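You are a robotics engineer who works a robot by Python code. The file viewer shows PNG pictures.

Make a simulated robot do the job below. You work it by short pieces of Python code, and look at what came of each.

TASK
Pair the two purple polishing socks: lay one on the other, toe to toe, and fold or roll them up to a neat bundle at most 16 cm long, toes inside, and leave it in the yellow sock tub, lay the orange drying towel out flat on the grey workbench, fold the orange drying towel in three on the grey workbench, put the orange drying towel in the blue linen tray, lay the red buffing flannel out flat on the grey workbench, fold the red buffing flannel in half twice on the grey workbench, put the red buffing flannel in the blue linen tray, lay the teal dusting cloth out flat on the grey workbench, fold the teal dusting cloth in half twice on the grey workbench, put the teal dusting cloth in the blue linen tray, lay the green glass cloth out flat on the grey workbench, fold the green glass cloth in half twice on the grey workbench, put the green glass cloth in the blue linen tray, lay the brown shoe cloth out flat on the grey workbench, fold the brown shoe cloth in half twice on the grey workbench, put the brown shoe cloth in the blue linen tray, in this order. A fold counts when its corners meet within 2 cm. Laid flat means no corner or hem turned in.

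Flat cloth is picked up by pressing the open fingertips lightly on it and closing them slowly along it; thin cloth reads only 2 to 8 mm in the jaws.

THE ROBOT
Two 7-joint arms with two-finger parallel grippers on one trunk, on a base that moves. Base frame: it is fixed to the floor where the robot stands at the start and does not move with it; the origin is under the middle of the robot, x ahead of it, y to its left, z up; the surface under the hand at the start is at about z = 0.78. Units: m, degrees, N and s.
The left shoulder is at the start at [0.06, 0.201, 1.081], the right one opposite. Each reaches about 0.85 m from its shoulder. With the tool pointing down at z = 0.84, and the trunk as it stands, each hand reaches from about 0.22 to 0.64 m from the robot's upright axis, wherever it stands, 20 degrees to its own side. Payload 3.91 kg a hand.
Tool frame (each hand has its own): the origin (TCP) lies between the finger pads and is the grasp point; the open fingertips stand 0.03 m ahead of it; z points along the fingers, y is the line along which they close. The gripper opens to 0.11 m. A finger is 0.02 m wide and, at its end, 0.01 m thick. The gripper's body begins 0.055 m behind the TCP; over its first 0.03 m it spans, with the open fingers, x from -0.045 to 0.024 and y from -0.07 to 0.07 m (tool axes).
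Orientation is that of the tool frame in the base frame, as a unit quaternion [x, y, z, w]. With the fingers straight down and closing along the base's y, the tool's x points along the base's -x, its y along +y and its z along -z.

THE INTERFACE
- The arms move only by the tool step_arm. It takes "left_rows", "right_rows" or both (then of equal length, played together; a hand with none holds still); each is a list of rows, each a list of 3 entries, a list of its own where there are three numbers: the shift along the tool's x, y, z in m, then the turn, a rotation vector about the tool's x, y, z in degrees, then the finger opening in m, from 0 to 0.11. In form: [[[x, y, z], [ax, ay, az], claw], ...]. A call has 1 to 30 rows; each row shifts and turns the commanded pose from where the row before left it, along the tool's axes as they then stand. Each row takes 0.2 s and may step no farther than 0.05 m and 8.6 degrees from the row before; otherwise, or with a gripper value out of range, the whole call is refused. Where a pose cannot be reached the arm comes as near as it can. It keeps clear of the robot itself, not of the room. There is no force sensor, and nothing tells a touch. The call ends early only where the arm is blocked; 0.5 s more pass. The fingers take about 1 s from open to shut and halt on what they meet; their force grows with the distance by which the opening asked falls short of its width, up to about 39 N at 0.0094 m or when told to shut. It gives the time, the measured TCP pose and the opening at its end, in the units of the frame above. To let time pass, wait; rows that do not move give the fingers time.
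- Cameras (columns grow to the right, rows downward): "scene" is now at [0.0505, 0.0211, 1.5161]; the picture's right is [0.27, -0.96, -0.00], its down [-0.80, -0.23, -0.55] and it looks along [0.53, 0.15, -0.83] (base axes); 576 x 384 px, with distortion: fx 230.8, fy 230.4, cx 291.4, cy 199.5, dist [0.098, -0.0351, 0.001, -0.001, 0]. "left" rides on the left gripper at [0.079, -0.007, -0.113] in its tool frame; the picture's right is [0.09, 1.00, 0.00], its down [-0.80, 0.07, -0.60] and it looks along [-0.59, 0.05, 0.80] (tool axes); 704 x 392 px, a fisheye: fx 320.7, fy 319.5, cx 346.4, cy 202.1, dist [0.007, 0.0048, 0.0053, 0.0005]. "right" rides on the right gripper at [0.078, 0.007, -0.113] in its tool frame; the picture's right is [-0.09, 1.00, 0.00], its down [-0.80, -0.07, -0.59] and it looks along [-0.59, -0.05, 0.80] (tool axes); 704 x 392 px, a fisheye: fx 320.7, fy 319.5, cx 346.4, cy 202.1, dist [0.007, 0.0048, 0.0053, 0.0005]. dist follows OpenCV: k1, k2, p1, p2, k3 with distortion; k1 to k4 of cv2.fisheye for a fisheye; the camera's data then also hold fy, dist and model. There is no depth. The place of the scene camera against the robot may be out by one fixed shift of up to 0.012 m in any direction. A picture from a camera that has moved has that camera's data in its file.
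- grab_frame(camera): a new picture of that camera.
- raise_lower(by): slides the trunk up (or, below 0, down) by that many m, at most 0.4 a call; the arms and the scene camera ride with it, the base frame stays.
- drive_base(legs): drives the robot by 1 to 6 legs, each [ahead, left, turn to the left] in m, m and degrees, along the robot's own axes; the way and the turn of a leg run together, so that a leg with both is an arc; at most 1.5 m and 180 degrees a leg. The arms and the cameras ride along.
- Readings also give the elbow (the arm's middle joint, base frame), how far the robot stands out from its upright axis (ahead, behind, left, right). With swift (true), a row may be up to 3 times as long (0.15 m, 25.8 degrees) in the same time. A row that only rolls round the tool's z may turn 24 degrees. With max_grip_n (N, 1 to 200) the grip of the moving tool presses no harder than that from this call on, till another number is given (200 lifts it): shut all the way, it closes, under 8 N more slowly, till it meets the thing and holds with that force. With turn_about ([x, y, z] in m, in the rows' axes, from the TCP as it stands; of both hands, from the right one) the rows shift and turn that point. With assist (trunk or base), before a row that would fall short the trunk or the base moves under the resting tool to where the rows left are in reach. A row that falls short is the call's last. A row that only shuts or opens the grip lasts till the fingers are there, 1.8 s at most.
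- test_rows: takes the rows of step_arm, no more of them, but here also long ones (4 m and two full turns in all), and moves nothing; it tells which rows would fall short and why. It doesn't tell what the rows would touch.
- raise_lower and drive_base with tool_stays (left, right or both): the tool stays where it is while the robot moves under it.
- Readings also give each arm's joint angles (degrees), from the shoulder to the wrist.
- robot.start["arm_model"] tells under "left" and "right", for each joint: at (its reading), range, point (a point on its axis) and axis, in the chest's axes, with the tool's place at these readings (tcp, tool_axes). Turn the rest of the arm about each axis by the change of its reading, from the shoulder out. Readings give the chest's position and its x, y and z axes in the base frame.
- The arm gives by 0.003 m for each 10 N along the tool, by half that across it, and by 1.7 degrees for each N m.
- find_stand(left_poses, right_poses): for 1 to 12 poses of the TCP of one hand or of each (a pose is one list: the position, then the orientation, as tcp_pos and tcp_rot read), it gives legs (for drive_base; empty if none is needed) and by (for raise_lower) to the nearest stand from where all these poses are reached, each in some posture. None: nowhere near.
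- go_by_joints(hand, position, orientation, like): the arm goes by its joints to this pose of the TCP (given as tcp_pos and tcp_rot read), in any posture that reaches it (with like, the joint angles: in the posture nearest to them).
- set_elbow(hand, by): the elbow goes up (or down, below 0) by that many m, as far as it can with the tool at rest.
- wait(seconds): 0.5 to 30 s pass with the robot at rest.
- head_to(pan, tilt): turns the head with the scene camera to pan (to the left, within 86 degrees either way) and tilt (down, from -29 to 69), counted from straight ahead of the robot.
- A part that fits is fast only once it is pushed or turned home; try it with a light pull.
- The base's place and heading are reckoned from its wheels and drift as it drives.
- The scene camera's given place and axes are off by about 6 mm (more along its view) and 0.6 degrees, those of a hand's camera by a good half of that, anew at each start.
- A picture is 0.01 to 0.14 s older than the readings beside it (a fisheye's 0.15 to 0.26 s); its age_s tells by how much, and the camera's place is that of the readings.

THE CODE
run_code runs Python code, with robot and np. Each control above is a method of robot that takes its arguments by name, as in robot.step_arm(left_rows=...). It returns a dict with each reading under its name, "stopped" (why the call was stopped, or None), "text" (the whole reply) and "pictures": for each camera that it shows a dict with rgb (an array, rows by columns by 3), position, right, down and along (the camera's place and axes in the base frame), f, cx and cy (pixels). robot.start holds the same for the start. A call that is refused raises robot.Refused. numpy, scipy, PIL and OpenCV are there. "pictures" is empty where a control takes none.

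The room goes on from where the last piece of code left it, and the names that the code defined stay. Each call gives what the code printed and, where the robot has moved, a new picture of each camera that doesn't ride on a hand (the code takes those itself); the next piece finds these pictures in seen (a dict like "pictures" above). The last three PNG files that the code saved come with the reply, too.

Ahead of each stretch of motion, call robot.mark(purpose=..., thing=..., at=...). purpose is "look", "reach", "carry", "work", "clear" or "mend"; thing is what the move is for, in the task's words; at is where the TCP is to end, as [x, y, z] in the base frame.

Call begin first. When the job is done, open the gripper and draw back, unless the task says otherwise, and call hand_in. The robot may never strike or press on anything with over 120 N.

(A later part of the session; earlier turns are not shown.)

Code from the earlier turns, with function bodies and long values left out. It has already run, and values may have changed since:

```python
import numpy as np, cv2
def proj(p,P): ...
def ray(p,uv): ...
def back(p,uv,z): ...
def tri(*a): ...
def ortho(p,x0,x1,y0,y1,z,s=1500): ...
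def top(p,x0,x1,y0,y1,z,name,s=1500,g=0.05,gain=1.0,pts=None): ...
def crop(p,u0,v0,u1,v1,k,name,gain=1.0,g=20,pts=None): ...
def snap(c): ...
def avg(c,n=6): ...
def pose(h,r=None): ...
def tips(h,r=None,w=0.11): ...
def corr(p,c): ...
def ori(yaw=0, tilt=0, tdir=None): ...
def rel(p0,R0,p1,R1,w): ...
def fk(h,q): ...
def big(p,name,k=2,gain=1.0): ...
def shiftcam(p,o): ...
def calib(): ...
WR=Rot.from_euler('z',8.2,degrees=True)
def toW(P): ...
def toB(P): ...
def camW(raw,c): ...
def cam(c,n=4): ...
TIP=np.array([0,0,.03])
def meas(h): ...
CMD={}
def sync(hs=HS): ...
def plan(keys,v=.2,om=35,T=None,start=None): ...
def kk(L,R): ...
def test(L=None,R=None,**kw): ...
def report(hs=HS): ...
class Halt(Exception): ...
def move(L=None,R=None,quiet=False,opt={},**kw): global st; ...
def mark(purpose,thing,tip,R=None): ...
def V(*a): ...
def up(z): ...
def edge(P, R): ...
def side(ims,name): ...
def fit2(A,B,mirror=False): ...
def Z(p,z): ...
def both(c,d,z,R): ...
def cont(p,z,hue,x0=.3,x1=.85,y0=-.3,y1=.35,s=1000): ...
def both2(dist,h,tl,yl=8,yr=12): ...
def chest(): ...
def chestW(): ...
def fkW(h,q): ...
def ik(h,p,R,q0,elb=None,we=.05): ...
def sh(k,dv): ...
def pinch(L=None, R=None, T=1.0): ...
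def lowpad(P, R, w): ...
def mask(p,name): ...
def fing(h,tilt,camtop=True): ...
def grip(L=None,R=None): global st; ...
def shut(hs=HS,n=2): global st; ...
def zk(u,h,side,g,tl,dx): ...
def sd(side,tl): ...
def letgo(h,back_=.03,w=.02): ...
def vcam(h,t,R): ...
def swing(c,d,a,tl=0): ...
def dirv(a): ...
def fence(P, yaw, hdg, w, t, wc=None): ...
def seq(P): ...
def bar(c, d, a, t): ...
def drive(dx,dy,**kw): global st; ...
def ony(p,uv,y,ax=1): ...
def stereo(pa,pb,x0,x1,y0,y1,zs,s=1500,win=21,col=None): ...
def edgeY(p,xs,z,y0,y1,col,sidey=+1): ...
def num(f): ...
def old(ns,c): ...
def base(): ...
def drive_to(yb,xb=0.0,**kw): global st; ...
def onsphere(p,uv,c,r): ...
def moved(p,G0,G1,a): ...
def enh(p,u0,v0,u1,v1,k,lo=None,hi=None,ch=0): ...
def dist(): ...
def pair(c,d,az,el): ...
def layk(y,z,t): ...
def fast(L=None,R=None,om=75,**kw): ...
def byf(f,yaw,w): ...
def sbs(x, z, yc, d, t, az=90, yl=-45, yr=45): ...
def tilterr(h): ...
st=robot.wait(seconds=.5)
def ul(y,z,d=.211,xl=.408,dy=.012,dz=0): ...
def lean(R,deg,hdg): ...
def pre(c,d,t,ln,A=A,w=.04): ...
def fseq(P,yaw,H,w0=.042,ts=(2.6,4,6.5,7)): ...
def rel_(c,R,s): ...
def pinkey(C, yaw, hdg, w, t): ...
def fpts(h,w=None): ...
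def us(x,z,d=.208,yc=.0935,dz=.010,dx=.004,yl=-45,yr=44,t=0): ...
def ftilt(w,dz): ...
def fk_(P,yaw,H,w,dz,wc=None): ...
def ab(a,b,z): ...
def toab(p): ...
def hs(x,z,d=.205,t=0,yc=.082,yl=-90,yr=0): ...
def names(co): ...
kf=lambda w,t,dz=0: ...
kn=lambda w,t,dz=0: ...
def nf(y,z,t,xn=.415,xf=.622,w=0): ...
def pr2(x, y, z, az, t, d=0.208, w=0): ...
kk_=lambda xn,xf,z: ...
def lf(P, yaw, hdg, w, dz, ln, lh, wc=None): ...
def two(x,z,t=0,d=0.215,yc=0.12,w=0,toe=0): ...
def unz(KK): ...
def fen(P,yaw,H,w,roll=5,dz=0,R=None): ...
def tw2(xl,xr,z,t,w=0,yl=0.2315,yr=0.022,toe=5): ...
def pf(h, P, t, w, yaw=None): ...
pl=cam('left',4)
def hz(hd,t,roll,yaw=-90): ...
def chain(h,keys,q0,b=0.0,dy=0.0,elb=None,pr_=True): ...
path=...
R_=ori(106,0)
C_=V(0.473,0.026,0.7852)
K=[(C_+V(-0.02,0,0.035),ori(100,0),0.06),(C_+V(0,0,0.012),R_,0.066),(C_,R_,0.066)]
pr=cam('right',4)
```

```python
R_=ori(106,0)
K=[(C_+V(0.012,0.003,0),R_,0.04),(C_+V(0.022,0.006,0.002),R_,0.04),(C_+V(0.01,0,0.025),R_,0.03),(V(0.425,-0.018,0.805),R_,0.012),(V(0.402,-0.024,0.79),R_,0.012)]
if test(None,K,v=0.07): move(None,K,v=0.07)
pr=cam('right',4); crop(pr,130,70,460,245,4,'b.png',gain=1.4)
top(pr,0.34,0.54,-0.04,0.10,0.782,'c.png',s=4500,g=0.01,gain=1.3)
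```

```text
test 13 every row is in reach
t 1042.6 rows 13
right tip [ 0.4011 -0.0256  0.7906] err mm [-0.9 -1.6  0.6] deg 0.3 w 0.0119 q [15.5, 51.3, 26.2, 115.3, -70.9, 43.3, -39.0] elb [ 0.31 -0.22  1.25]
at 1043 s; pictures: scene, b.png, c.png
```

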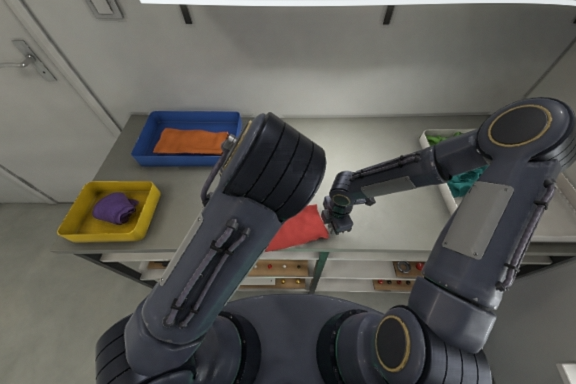

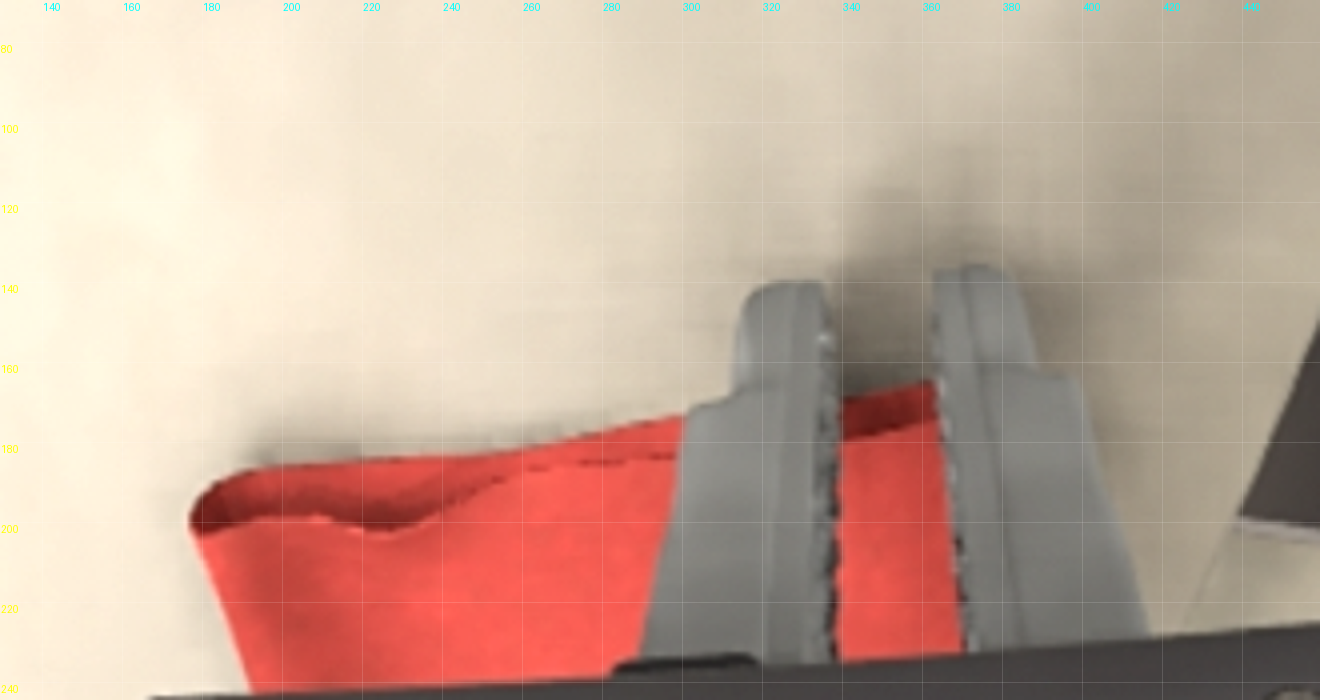

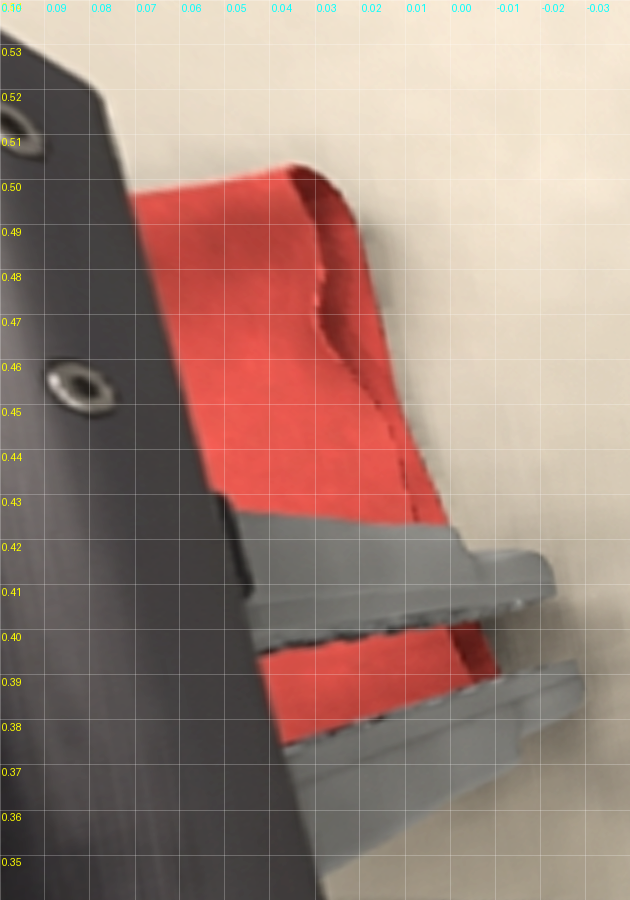

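```python
def gbj(h,key,like=None):
    P,R,w=key
    r=robot.go_by_joints(hand=h,position=[float(v) for v in toB(np.array(P)-R.apply(TIP))],orientation=[float(v) for v in (WR*R).as_quat()],**({} if like is None else dict(like=[float(v) for v in like])))
    st.update(r); print('stopped',r['stopped'],'t',r['time_s'])
    CMD[h]=(np.array(P),R,CMD[h][2]); report()
RL=ori(-74,42,286); DL=V(0.43,0.041,0.786)
q=chain('left',[(DL+V(0,0.02,0.045),RL)],[0,60,20,100,-60,50,-30])[0]
R_=ori(106,0)
move(None,[(V(0.403,-0.022,0.7825),R_,0.012),(V(0.4055,-0.0085,0.7815),R_,0.012),(V(0.4055,-0.0085,0.7775),R_,0.012)],v=0.04)
pr=cam('right',4); crop(pr,130,70,460,245,4,'b.png',gain=1.4)
```

```text
[0.43  0.061 0.831] q [  4.  57.  20. 114. -48.  -4. -22.] e 0.0 elb [0.34 0.4  1.25] wr [0.39 0.21 1.01]
t 1043.8 rows 5
right tip [ 0.4057 -0.0092  0.7816] err mm [ 0.2 -0.7  4.1] deg 0.3 w 0.0118 q [12.9, 54.2, 25.4, 113.4, -72.0, 43.1, -36.6] elb [ 0.33 -0.21  1.24]
at 1044 s; pictures: scene, b.png
```

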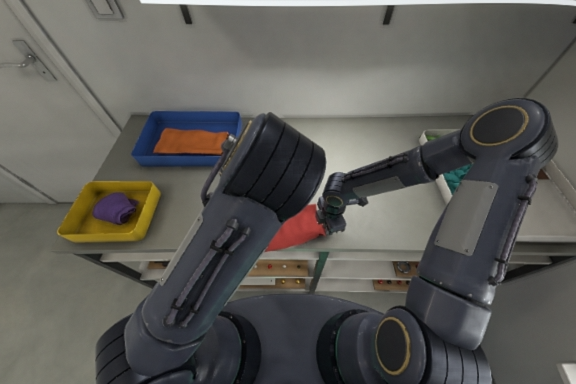

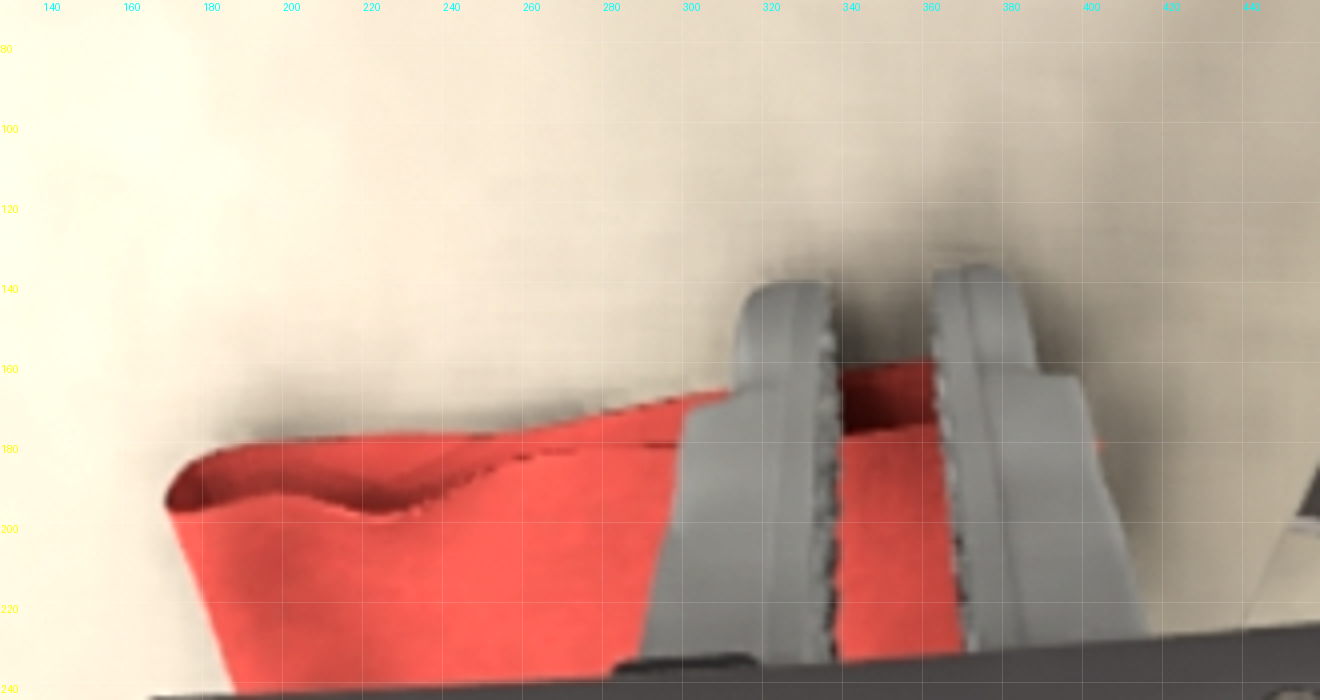

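```python
for yaw,t,td in [(-74,42,286),(-90,42,270),(-105,42,255),(-120,40,240)]:
    print(yaw,t,td); chain('left',[(DL+V(0,0.02,0.045),ori(yaw,t,td)),(DL,ori(yaw,t,td)),(DL+V(0.06,0.015,0),ori(yaw,t,td))],[0,60,20,100,-60,50,-30])
top(pr,0.34,0.54,-0.04,0.10,0.782,'c.png',s=4500,g=0.01,gain=1.3)
```

```text
-74 42 286
[0.43  0.061 0.831] q [  4.  57.  20. 114. -48.  -4. -22.] e 0.0 elb [0.34 0.4  1.25] wr [0.39 0.21 1.01]
[0.43  0.041 0.786] q [ -2.  64.  13. 110. -45. -10. -24.] e 0.0 elb [0.36 0.36 1.22] wr [0.39 0.19 0.96]
[0.49  0.056 0.786] q [-14.  65.  -5.  99. -92. -22.  31.] e 0.0 elb [0.36 0.3  1.24] wr [0.45 0.21 0.96]
-90 42 270
[0.43  0.061 0.831] q [ 23.  69.  45. 106. -54.  24. -41.] e 0.0 elb [0.35 0.48 1.15] wr [0.43 0.22 1.01]
[0.43  0.041 0.786] q [ 19.  75.  39. 102. -58.  19. -40.] e 0.0 elb [0.37 0.45 1.13] wr [0.43 0.2  0.96]
[0.49  0.056 0.786] q [ 23.  80.  47.  90. -53.  31. -52.] e 0.0 elb [0.36 0.47 1.09] wr [0.49 0.21 0.96]
-105 42 255
[0.43  0.061 0.831] q [ 23.  73.  49.  97. -42.  39. -65.] e 0.0 elb [0.36 0.47 1.13] wr [0.47 0.21 1.01]
[0.43  0.041 0.786] q [ 21.  79.  45.  93. -45.  36. -66.] e 0.0 elb [0.37 0.45 1.1 ] wr [0.47 0.19 0.96]
[0.49  0.056 0.786] q [ 21.  83.  48.  79. -42.  46. -74.] e 0.0 elb [0.37 0.45 1.08] wr [0.53 0.21 0.96]
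-120 40 240
[0.43  0.061 0.831] q [ 19.  76.  49.  87. -39.  54. -80.] e 0.0 elb [0.37 0.45 1.12] wr [0.51 0.19 1.01]
[0.43  0.041 0.786] q [ 17.  82.  46.  84. -41.  50. -81.] e 0.0 elb [0.38 0.43 1.09] wr [0.51 0.17 0.97]
[0.49  0.056 0.786] q [ 15.  85.  48.  69. -39.  60. -88.] e 0.0 elb [0.38 0.41 1.08] wr [0.57 0.19 0.97]
at 1044 s; pictures: c.png
```

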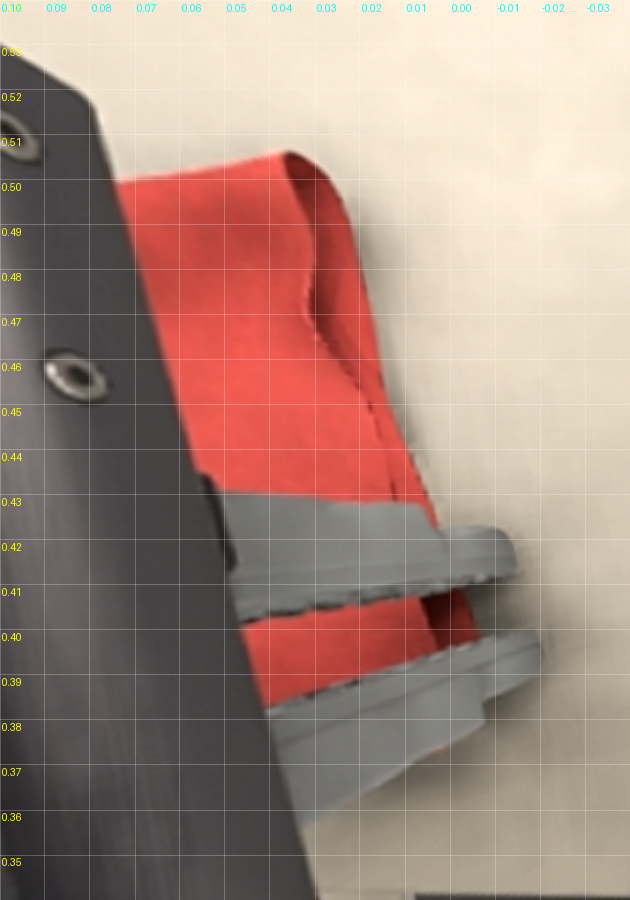

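```python
RL=ori(-74,42,262)
q=chain('left',[(V(0.425,0.11,0.84),RL)],[22,72,48,100,-46,34,-57])[0]
mark('mend','red buffing flannel',DL,RL)
gbj('left',(V(0.425,0.11,0.84),RL,0.04),q)
DL=V(0.428,0.046,0.787)
K=[(DL+V(0,0.015,0.018),RL,0),(DL,RL,0)]
K2=[(DL+0.02*dirv(15),RL,0)]
test(K+K2,None,v=0.08)
pl=cam('left',4); big(pl,'a.png',2)
```

```text
[0.425 0.11  0.84 ] q [ 29.  65.  45. 105. -37.  33. -43.] e 0.0 elb [0.33 0.51 1.17] wr [0.45 0.27 1.01]
stopped None t 1047.4
left tip [0.4259 0.1093 0.8404] err mm [ 0.9 -0.7  0.4] deg 0.0 w 0.04 q [28.5, 64.1, 44.8, 105.0, -36.0, 32.0, -42.9] elb [0.32 0.51 1.17]
right tip [ 0.4058 -0.0087  0.7816] err mm [ 0.3 -0.2  4.1] deg 0.3 w 0.0118 q [13.0, 54.1, 25.5, 113.5, -71.9, 43.1, -36.7] elb [ 0.33 -0.21  1.24]
test 8 every row is in reach
at 1047 s; pictures: scene, a.png
```

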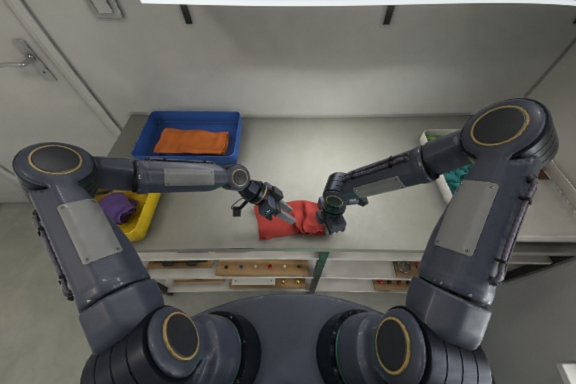

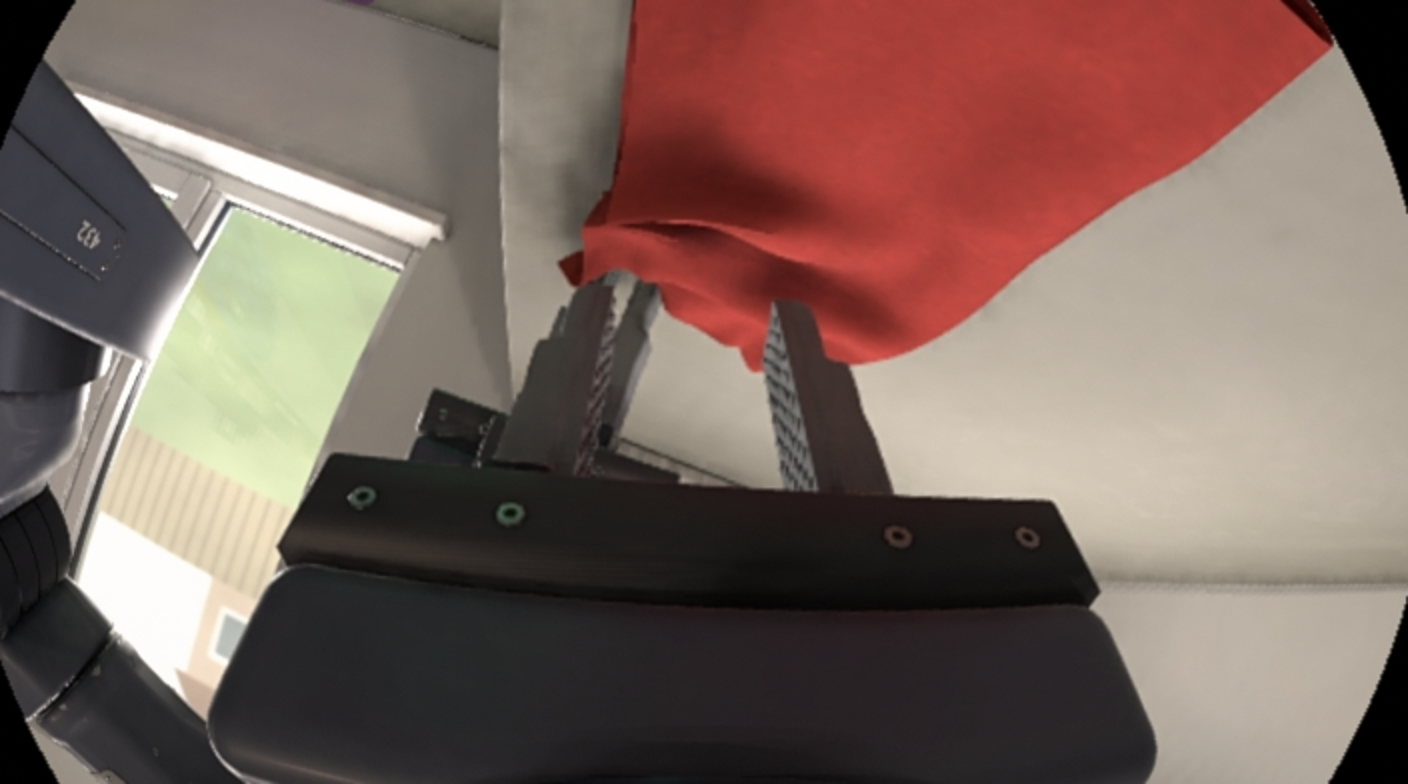

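```python
ps=cam('scene',8); crop(ps,245,185,345,250,12,'a.png',gain=1.2)
top(ps,0.32,0.56,-0.06,0.28,0.785,'b.png',s=3200,g=0.02,gain=1.2)
pr=cam('right',4); big(pr,'c.png',2)
```

```text
at 1047 s; pictures: a.png, b.png, c.png
```

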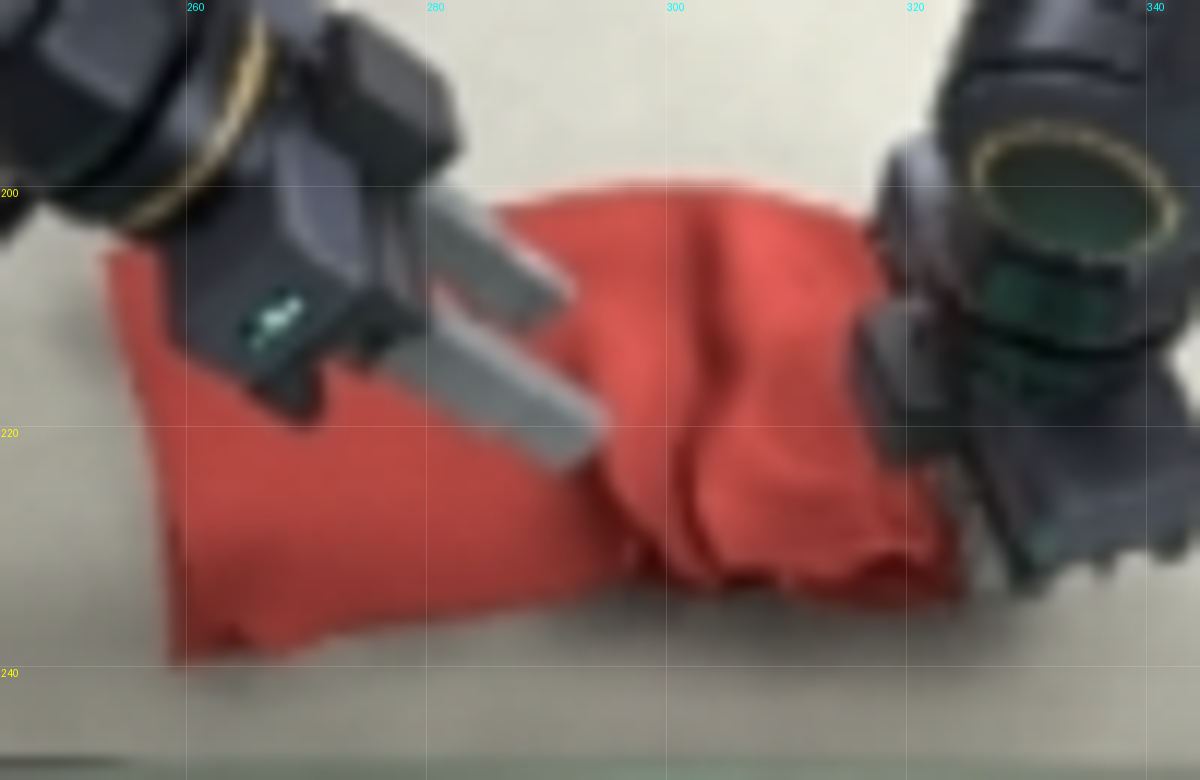

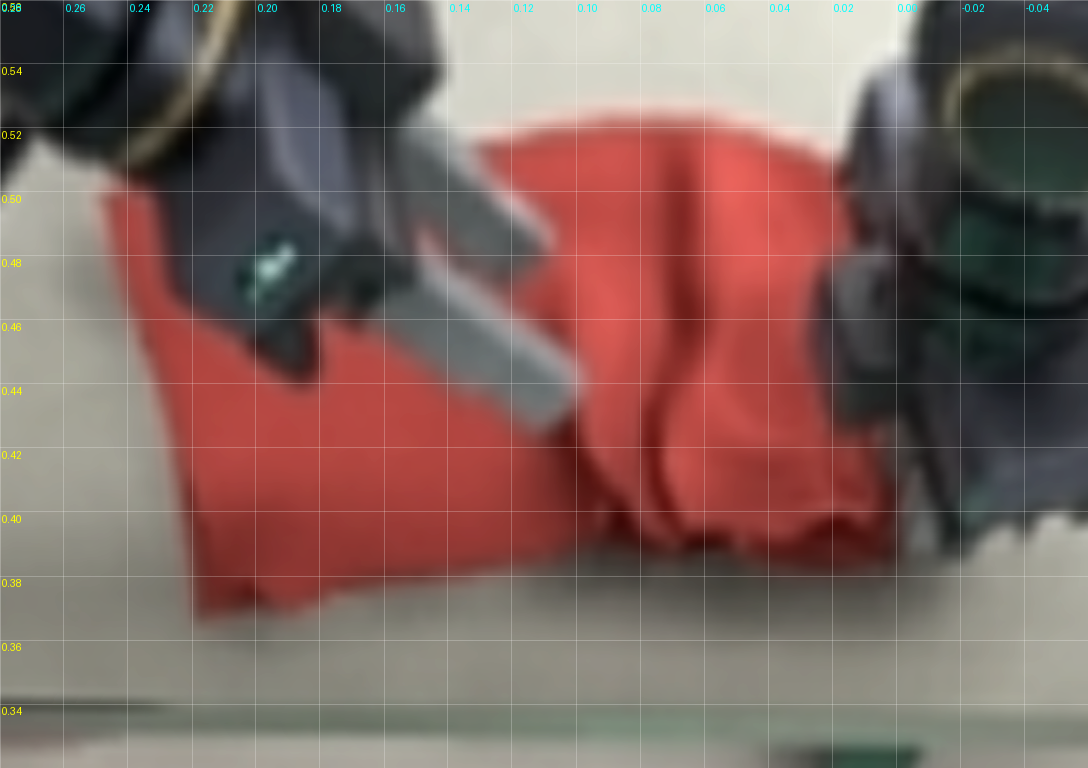

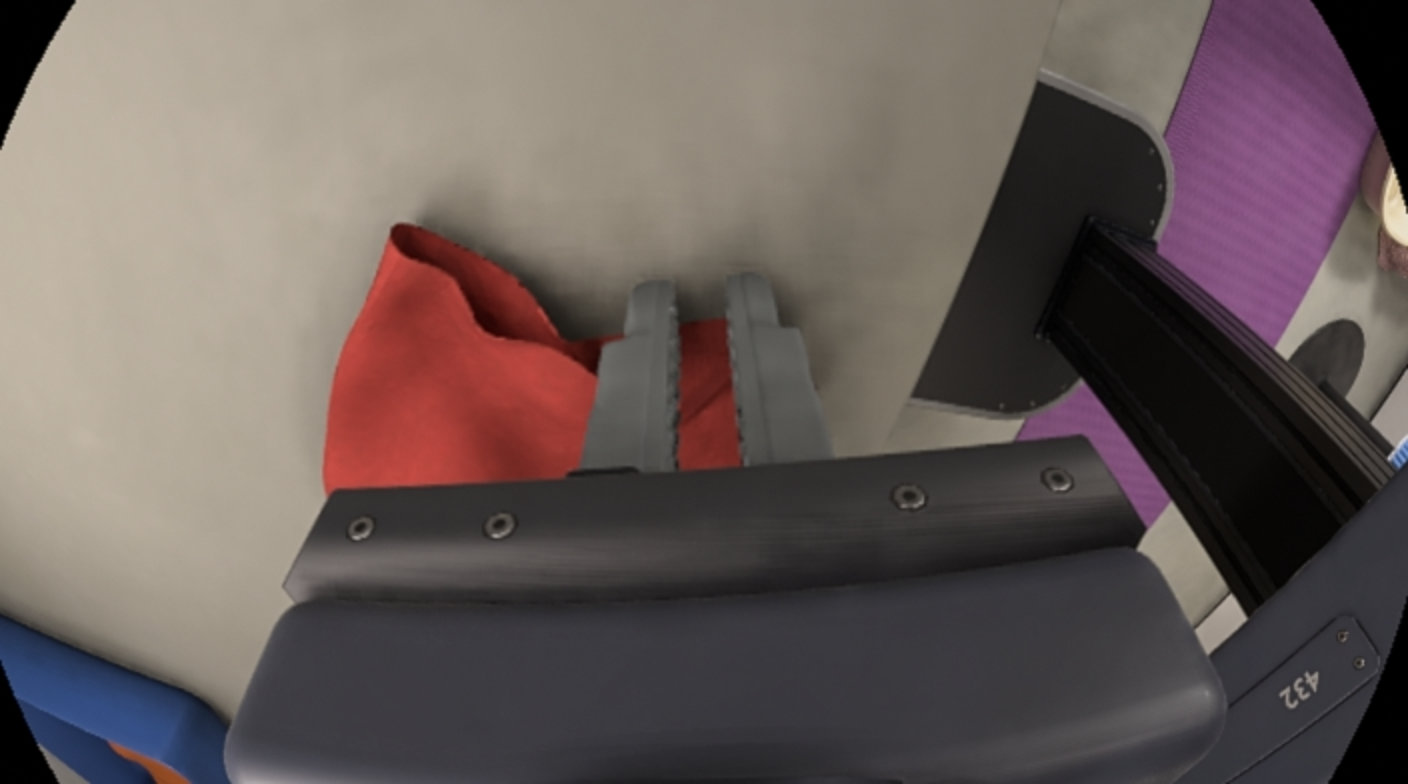

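```python
Ra=ori(-80,0); Rb=ori(-75,0)
K=[(V(0.43,0.16,0.835),ori(-78,18,262),0.05),(V(0.432,0.195,0.80),Ra,0.05),(V(0.432,0.195,0.7795),Ra,0.05)]
K2=[(V(0.415,0.222,0.7795),ori(-78,0),0.05),(V(0.39,0.236,0.7795),Rb,0.05)]
if test(K+K2,None,v=0.1):
    move(K,None,v=0.1,quiet=True); move(K2,None,v=0.06)
ps=cam('scene',8); top(ps,0.30,0.56,-0.06,0.31,0.785,'b.png',s=3200,g=0.02,gain=1.2)
pr=cam('right',4); crop(pr,130,70,460,245,4,'c.png',gain=1.4)
pl=cam('left',4); big(pl,'a.png',2)
```

```text
test 12 every row is in reach
t 1051.4 rows 7
left tip [0.3905 0.2343 0.7814] err mm [ 0.5 -1.7  1.9] deg 0.2 w 0.0499 q [-0.5, 51.4, 11.8, 115.6, -62.9, 32.9, -8.0] elb [0.32 0.39 1.28]
at 1051 s; pictures: scene, b.png, c.png, a.png
```

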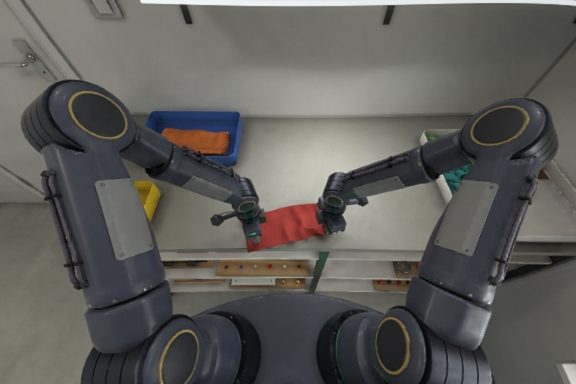

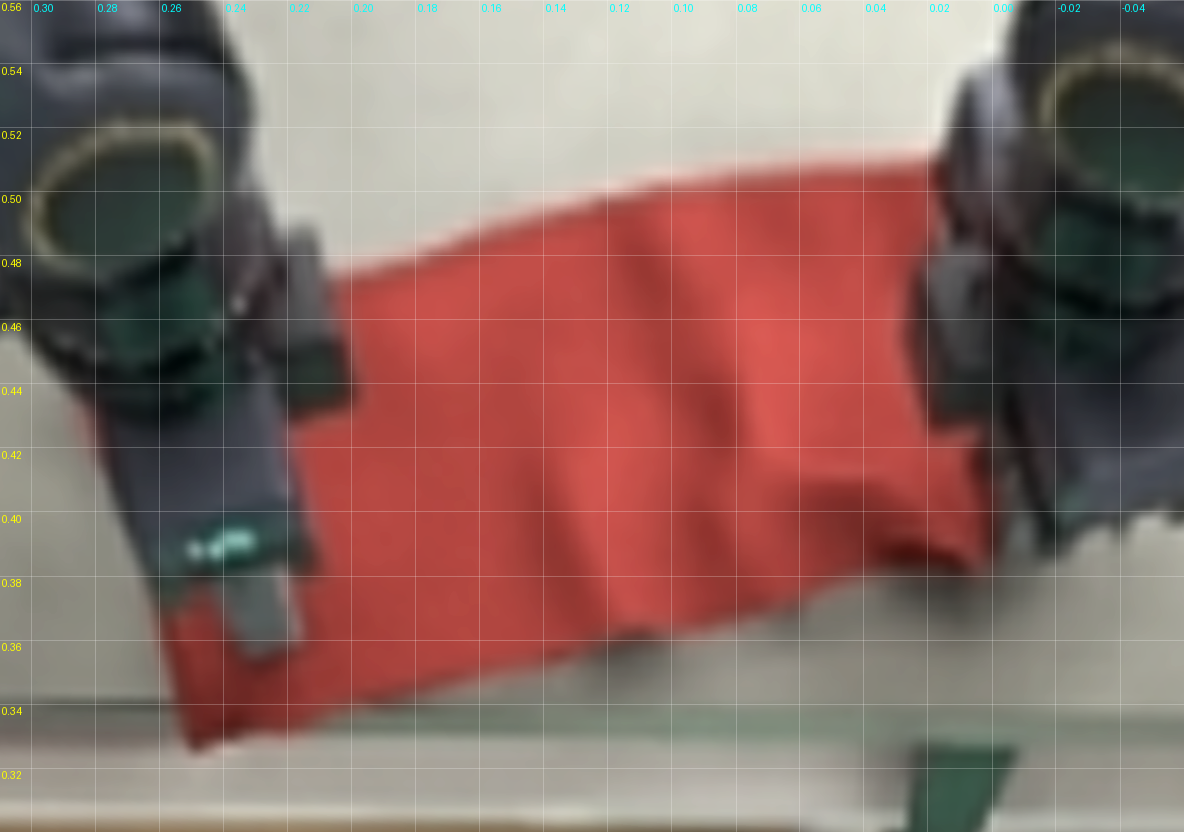

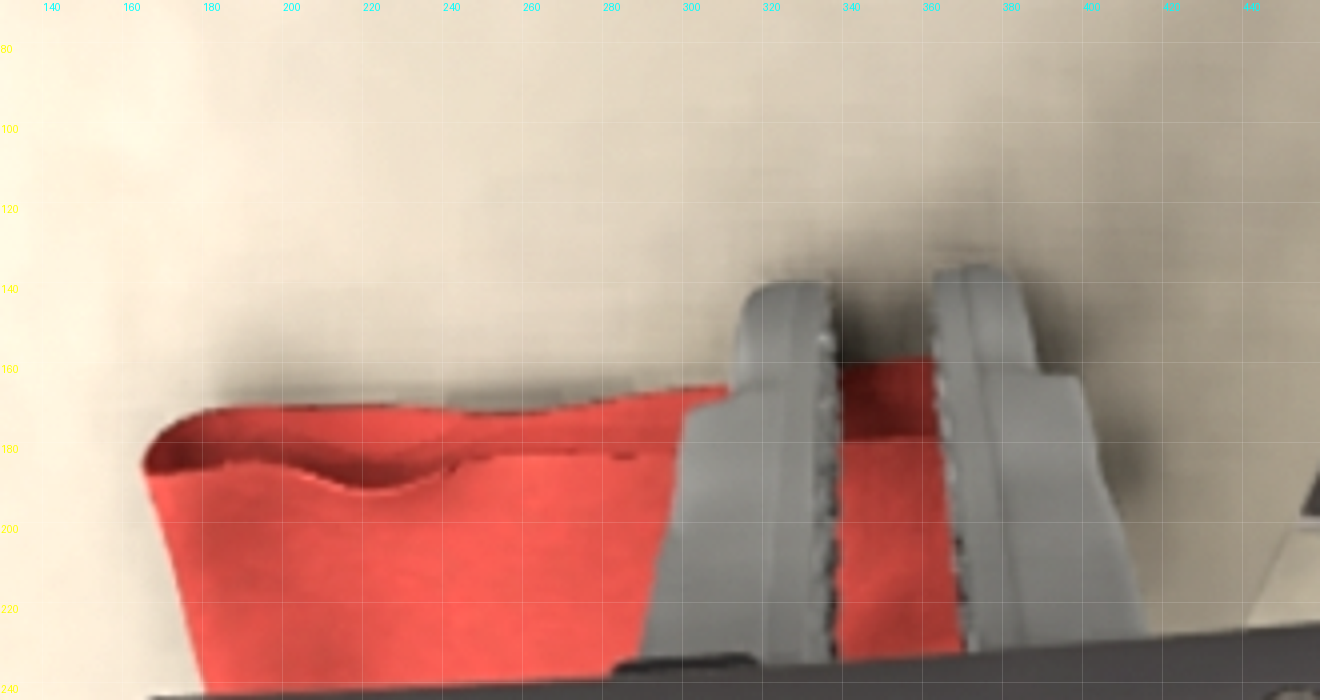

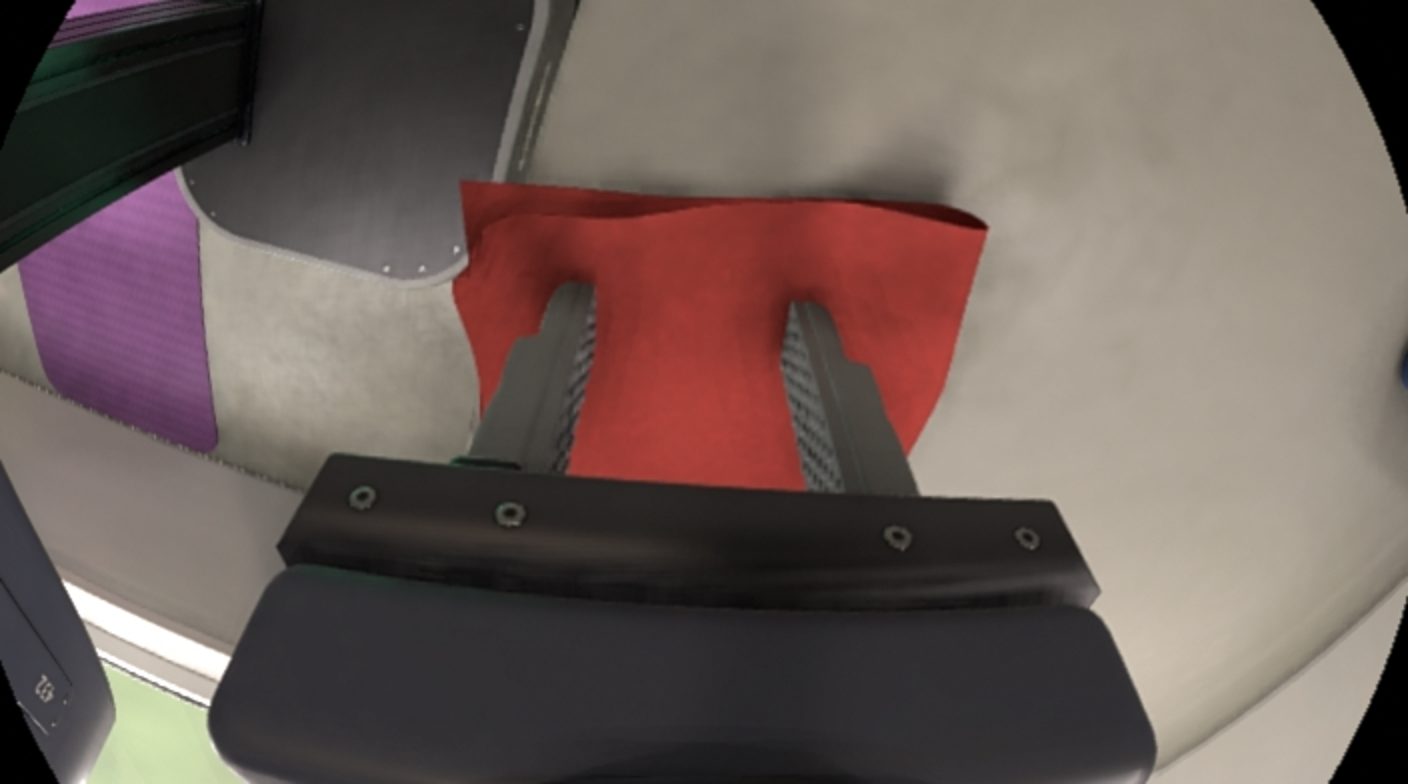

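```python
move([(V(0.381,0.243,0.7795),Rb,0.05)],None,v=0.04,quiet=True)
RL=ori(-74,42,262); DL=V(0.432,0.046,0.787)
K=[(V(0.385,0.24,0.81),Rb,0.04),(V(0.415,0.14,0.83),ori(-74,28,262),0.01),(DL+V(0,0.015,0.022),RL,0)]
if test(K,None,v=0.15): move(K,None,v=0.15)
ps=cam('scene',8); top(ps,0.30,0.56,-0.06,0.31,0.785,'b.png',s=3200,g=0.02,gain=1.2)
pl=cam('left',4); big(pl,'a.png',2)
```

```text
test 10 every row is in reach
t 1054.8 rows 10
left tip [0.4322 0.0622 0.8096] err mm [0.2 1.2 0.6] deg 0.3 w 0.0 q [20.3, 70.5, 40.3, 99.7, -37.2, 27.7, -40.2] elb [0.35 0.46 1.15]
at 1055 s; pictures: scene, b.png, a.png
```

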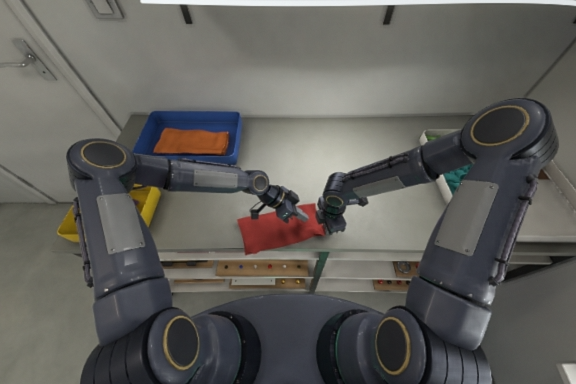

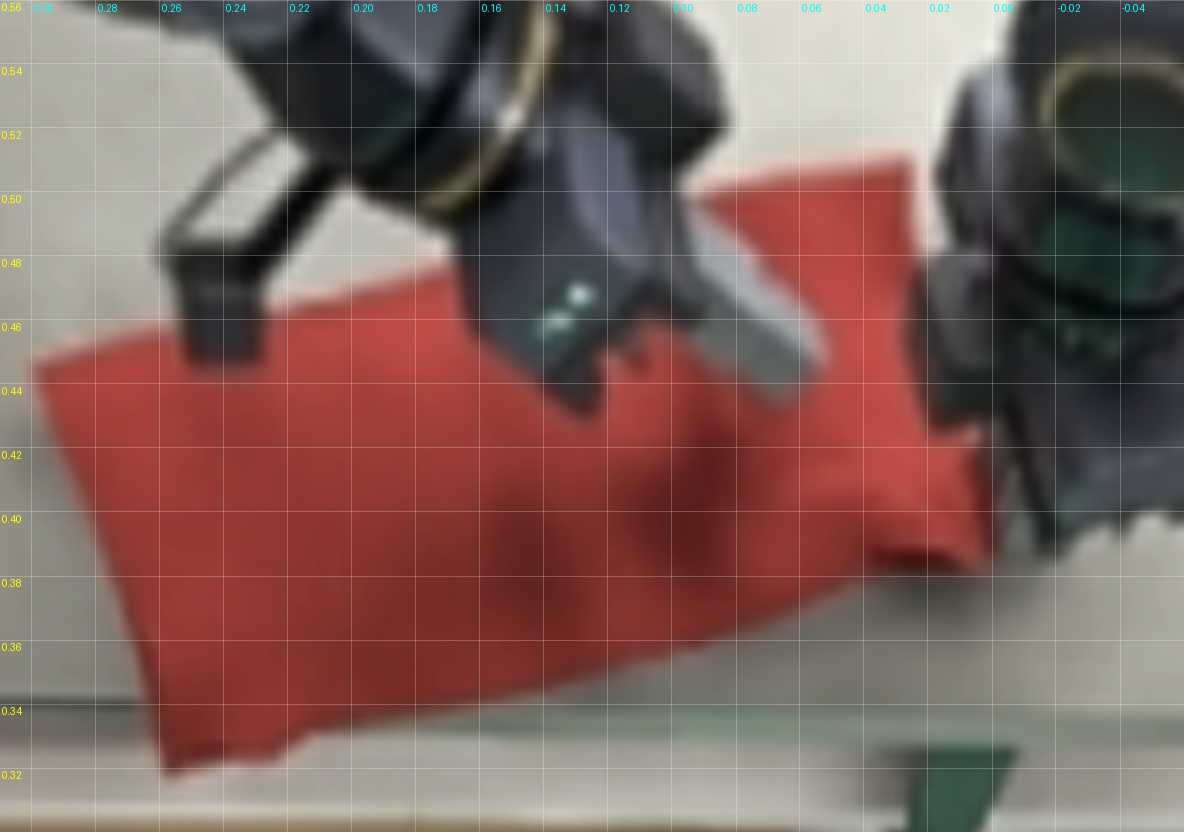

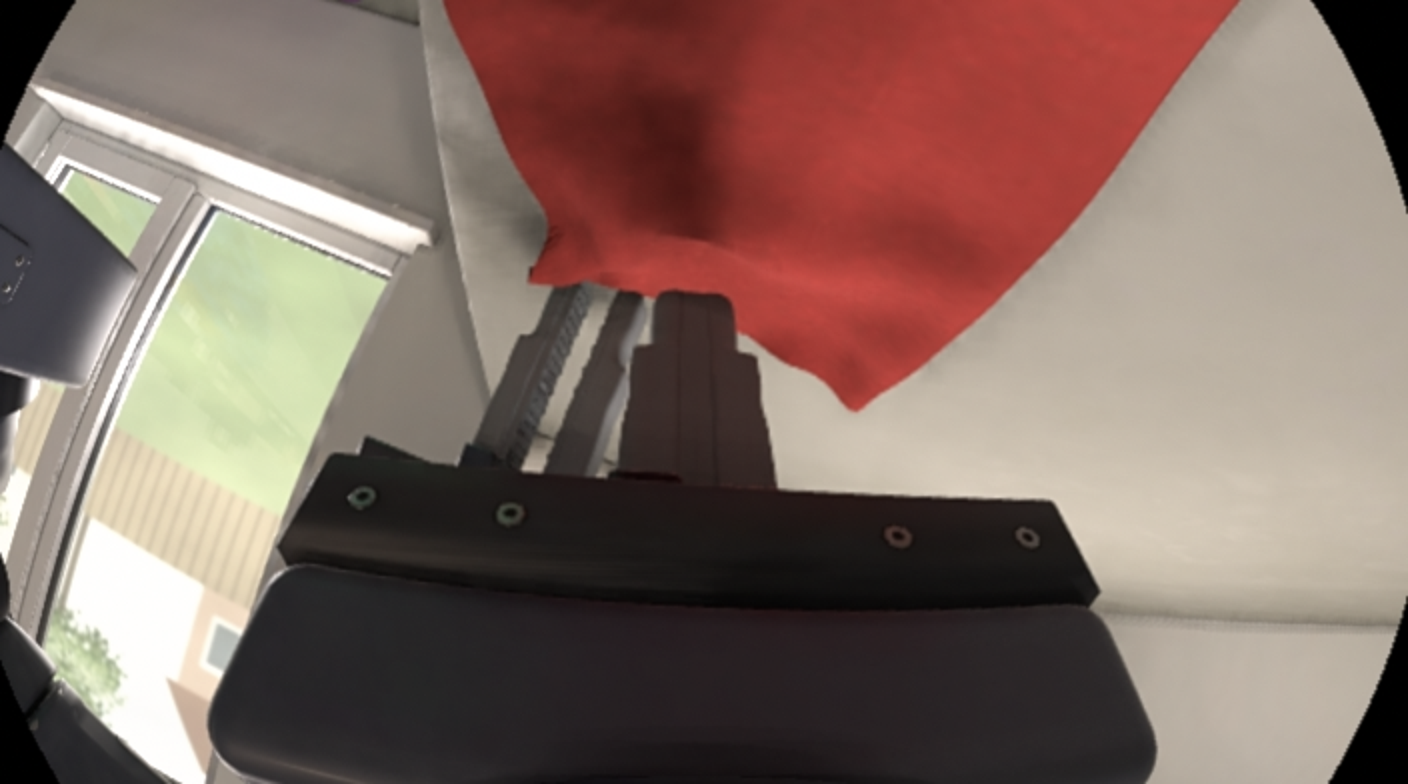

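```python
DL=V(0.428,0.046,0.7875)
move([(DL,RL,0)],None,v=0.05)
move([(DL+0.016*dirv(0),RL,0)],None,v=0.03)
pr=cam('right',4); crop(pr,130,70,460,245,4,'c.png',gain=1.4)
pl=cam('left',4); crop(pl,220,70,480,220,5,'a.png',gain=1.4)
ps=cam('scene',8); crop(ps,285,190,345,245,16,'b.png',gain=1.2)
```

```text
t 1055.9 rows 4
left tip [0.428  0.0472 0.7888] err mm [-0.   1.2  1.3] deg 0.2 w 0.0 q [18.0, 73.4, 38.1, 98.6, -38.2, 24.7, -39.6] elb [0.36 0.45 1.14]
t 1057.0 rows 4
left tip [0.4445 0.0454 0.7904] err mm [ 0.5 -0.6  2.9] deg 0.3 w 0.0 q [18.6, 74.9, 40.2, 95.0, -38.8, 28.3, -40.0] elb [0.37 0.45 1.12]
at 1057 s; pictures: scene, c.png, a.png, b.png
```

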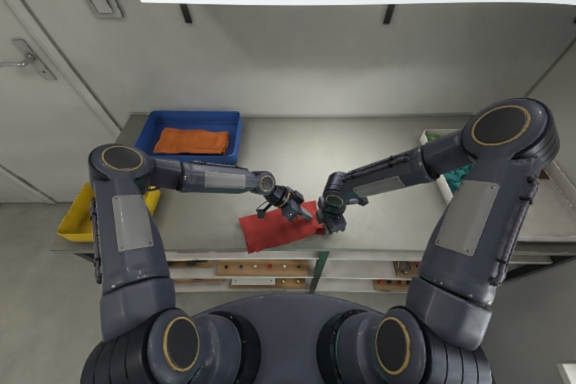

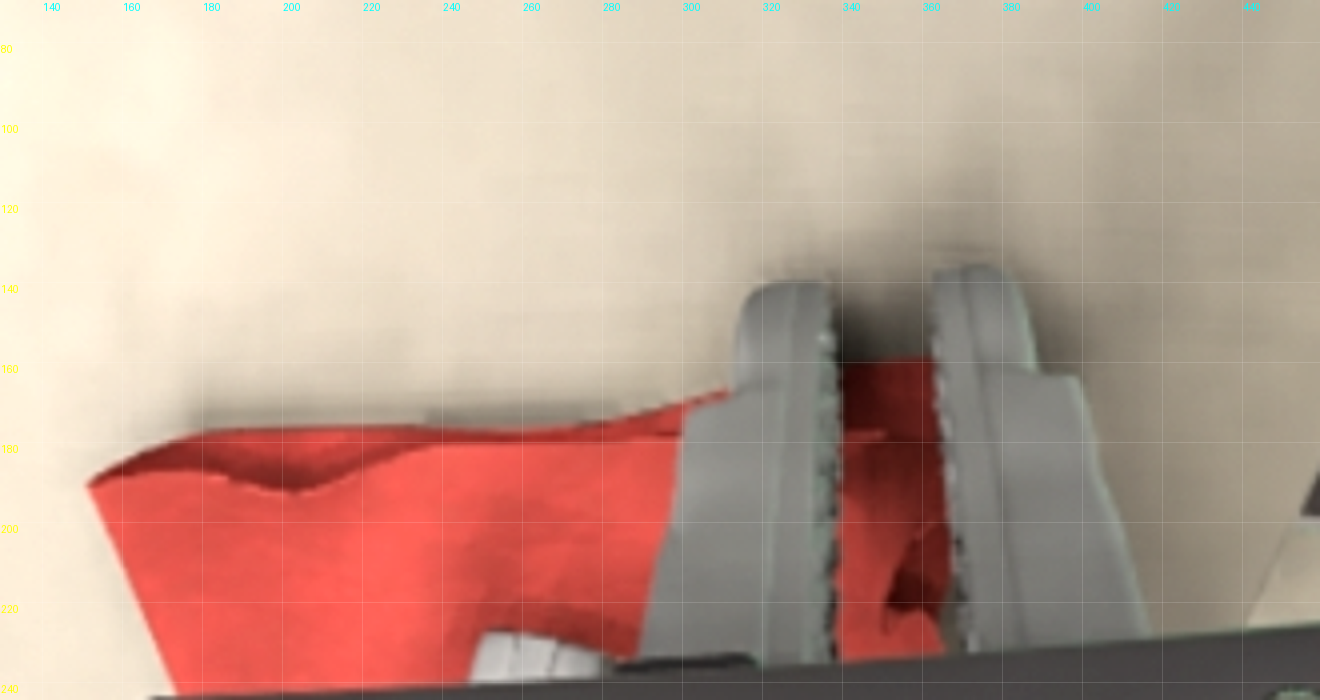

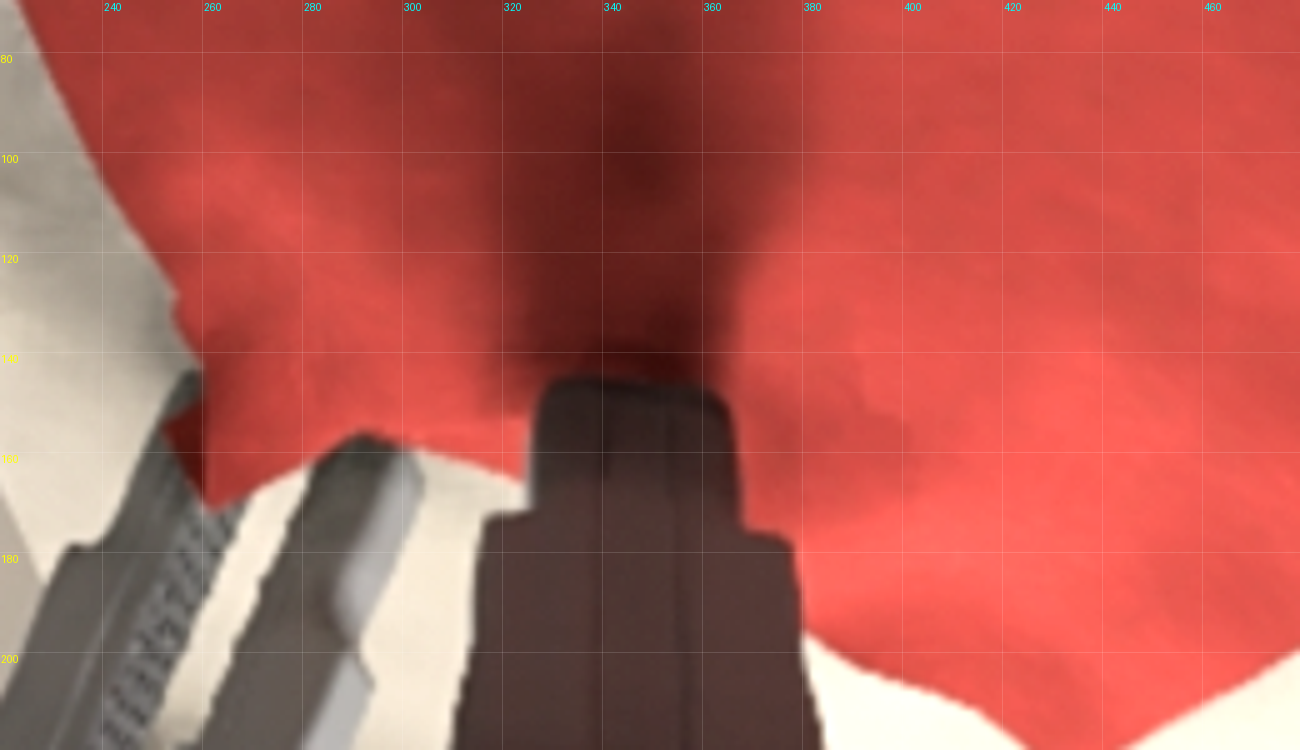

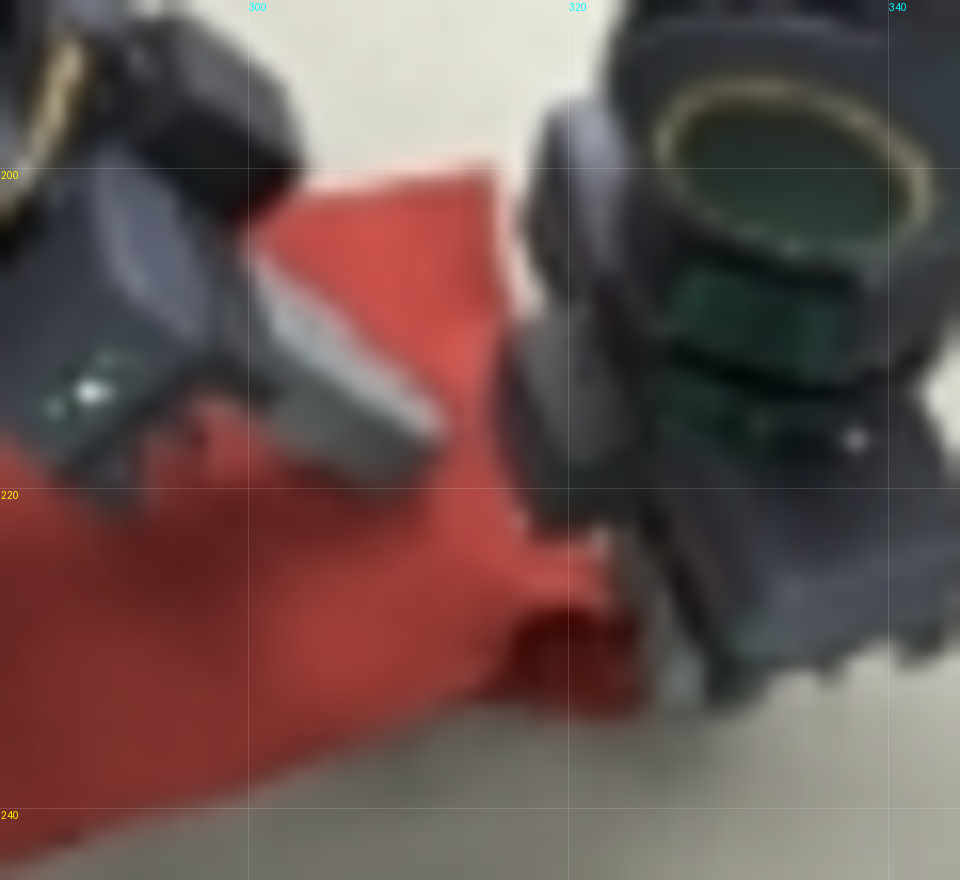

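```python
R_=ori(106,0)
KR=[(V(0.406,-0.012,0.786),R_,0.012),(V(0.412,-0.035,0.80),R_,0.02),(V(0.43,-0.02,0.84),ori(100,0),0.05)]
P_=CMD['left'][0]
KL=[(P_,RL,0),(P_+V(0,0.005,0.008),RL,0),(V(0.43,0.15,0.85),ori(-80,25,262),0.03)]
if test(KL,KR,v=0.1): move(KL,KR,v=0.1)
pr=cam('right',4); big(pr,'a.png',2)
top(pr,0.34,0.54,-0.04,0.12,0.783,'c.png',s=4500,g=0.01,gain=1.3)
ps=cam('scene',8); top(ps,0.30,0.56,-0.06,0.31,0.785,'b.png',s=3200,g=0.02,gain=1.2)
```

```text
test 10 every row is in reach
t 1059.6 rows 10
left tip [0.4303 0.1507 0.8485] err mm [ 0.3  0.7 -1.5] deg 0.2 w 0.0304 q [18.3, 52.9, 37.1, 106.5, -41.2, 37.6, -37.5] elb [0.31 0.47 1.24]
right tip [ 0.4298 -0.0201  0.8406] err mm [-0.2 -0.1  0.6] deg 0.2 w 0.0499 q [15.0, 46.2, 30.7, 110.1, -59.6, 50.1, -43.1] elb [ 0.29 -0.22  1.27]
at 1060 s; pictures: scene, a.png, c.png, b.png
```

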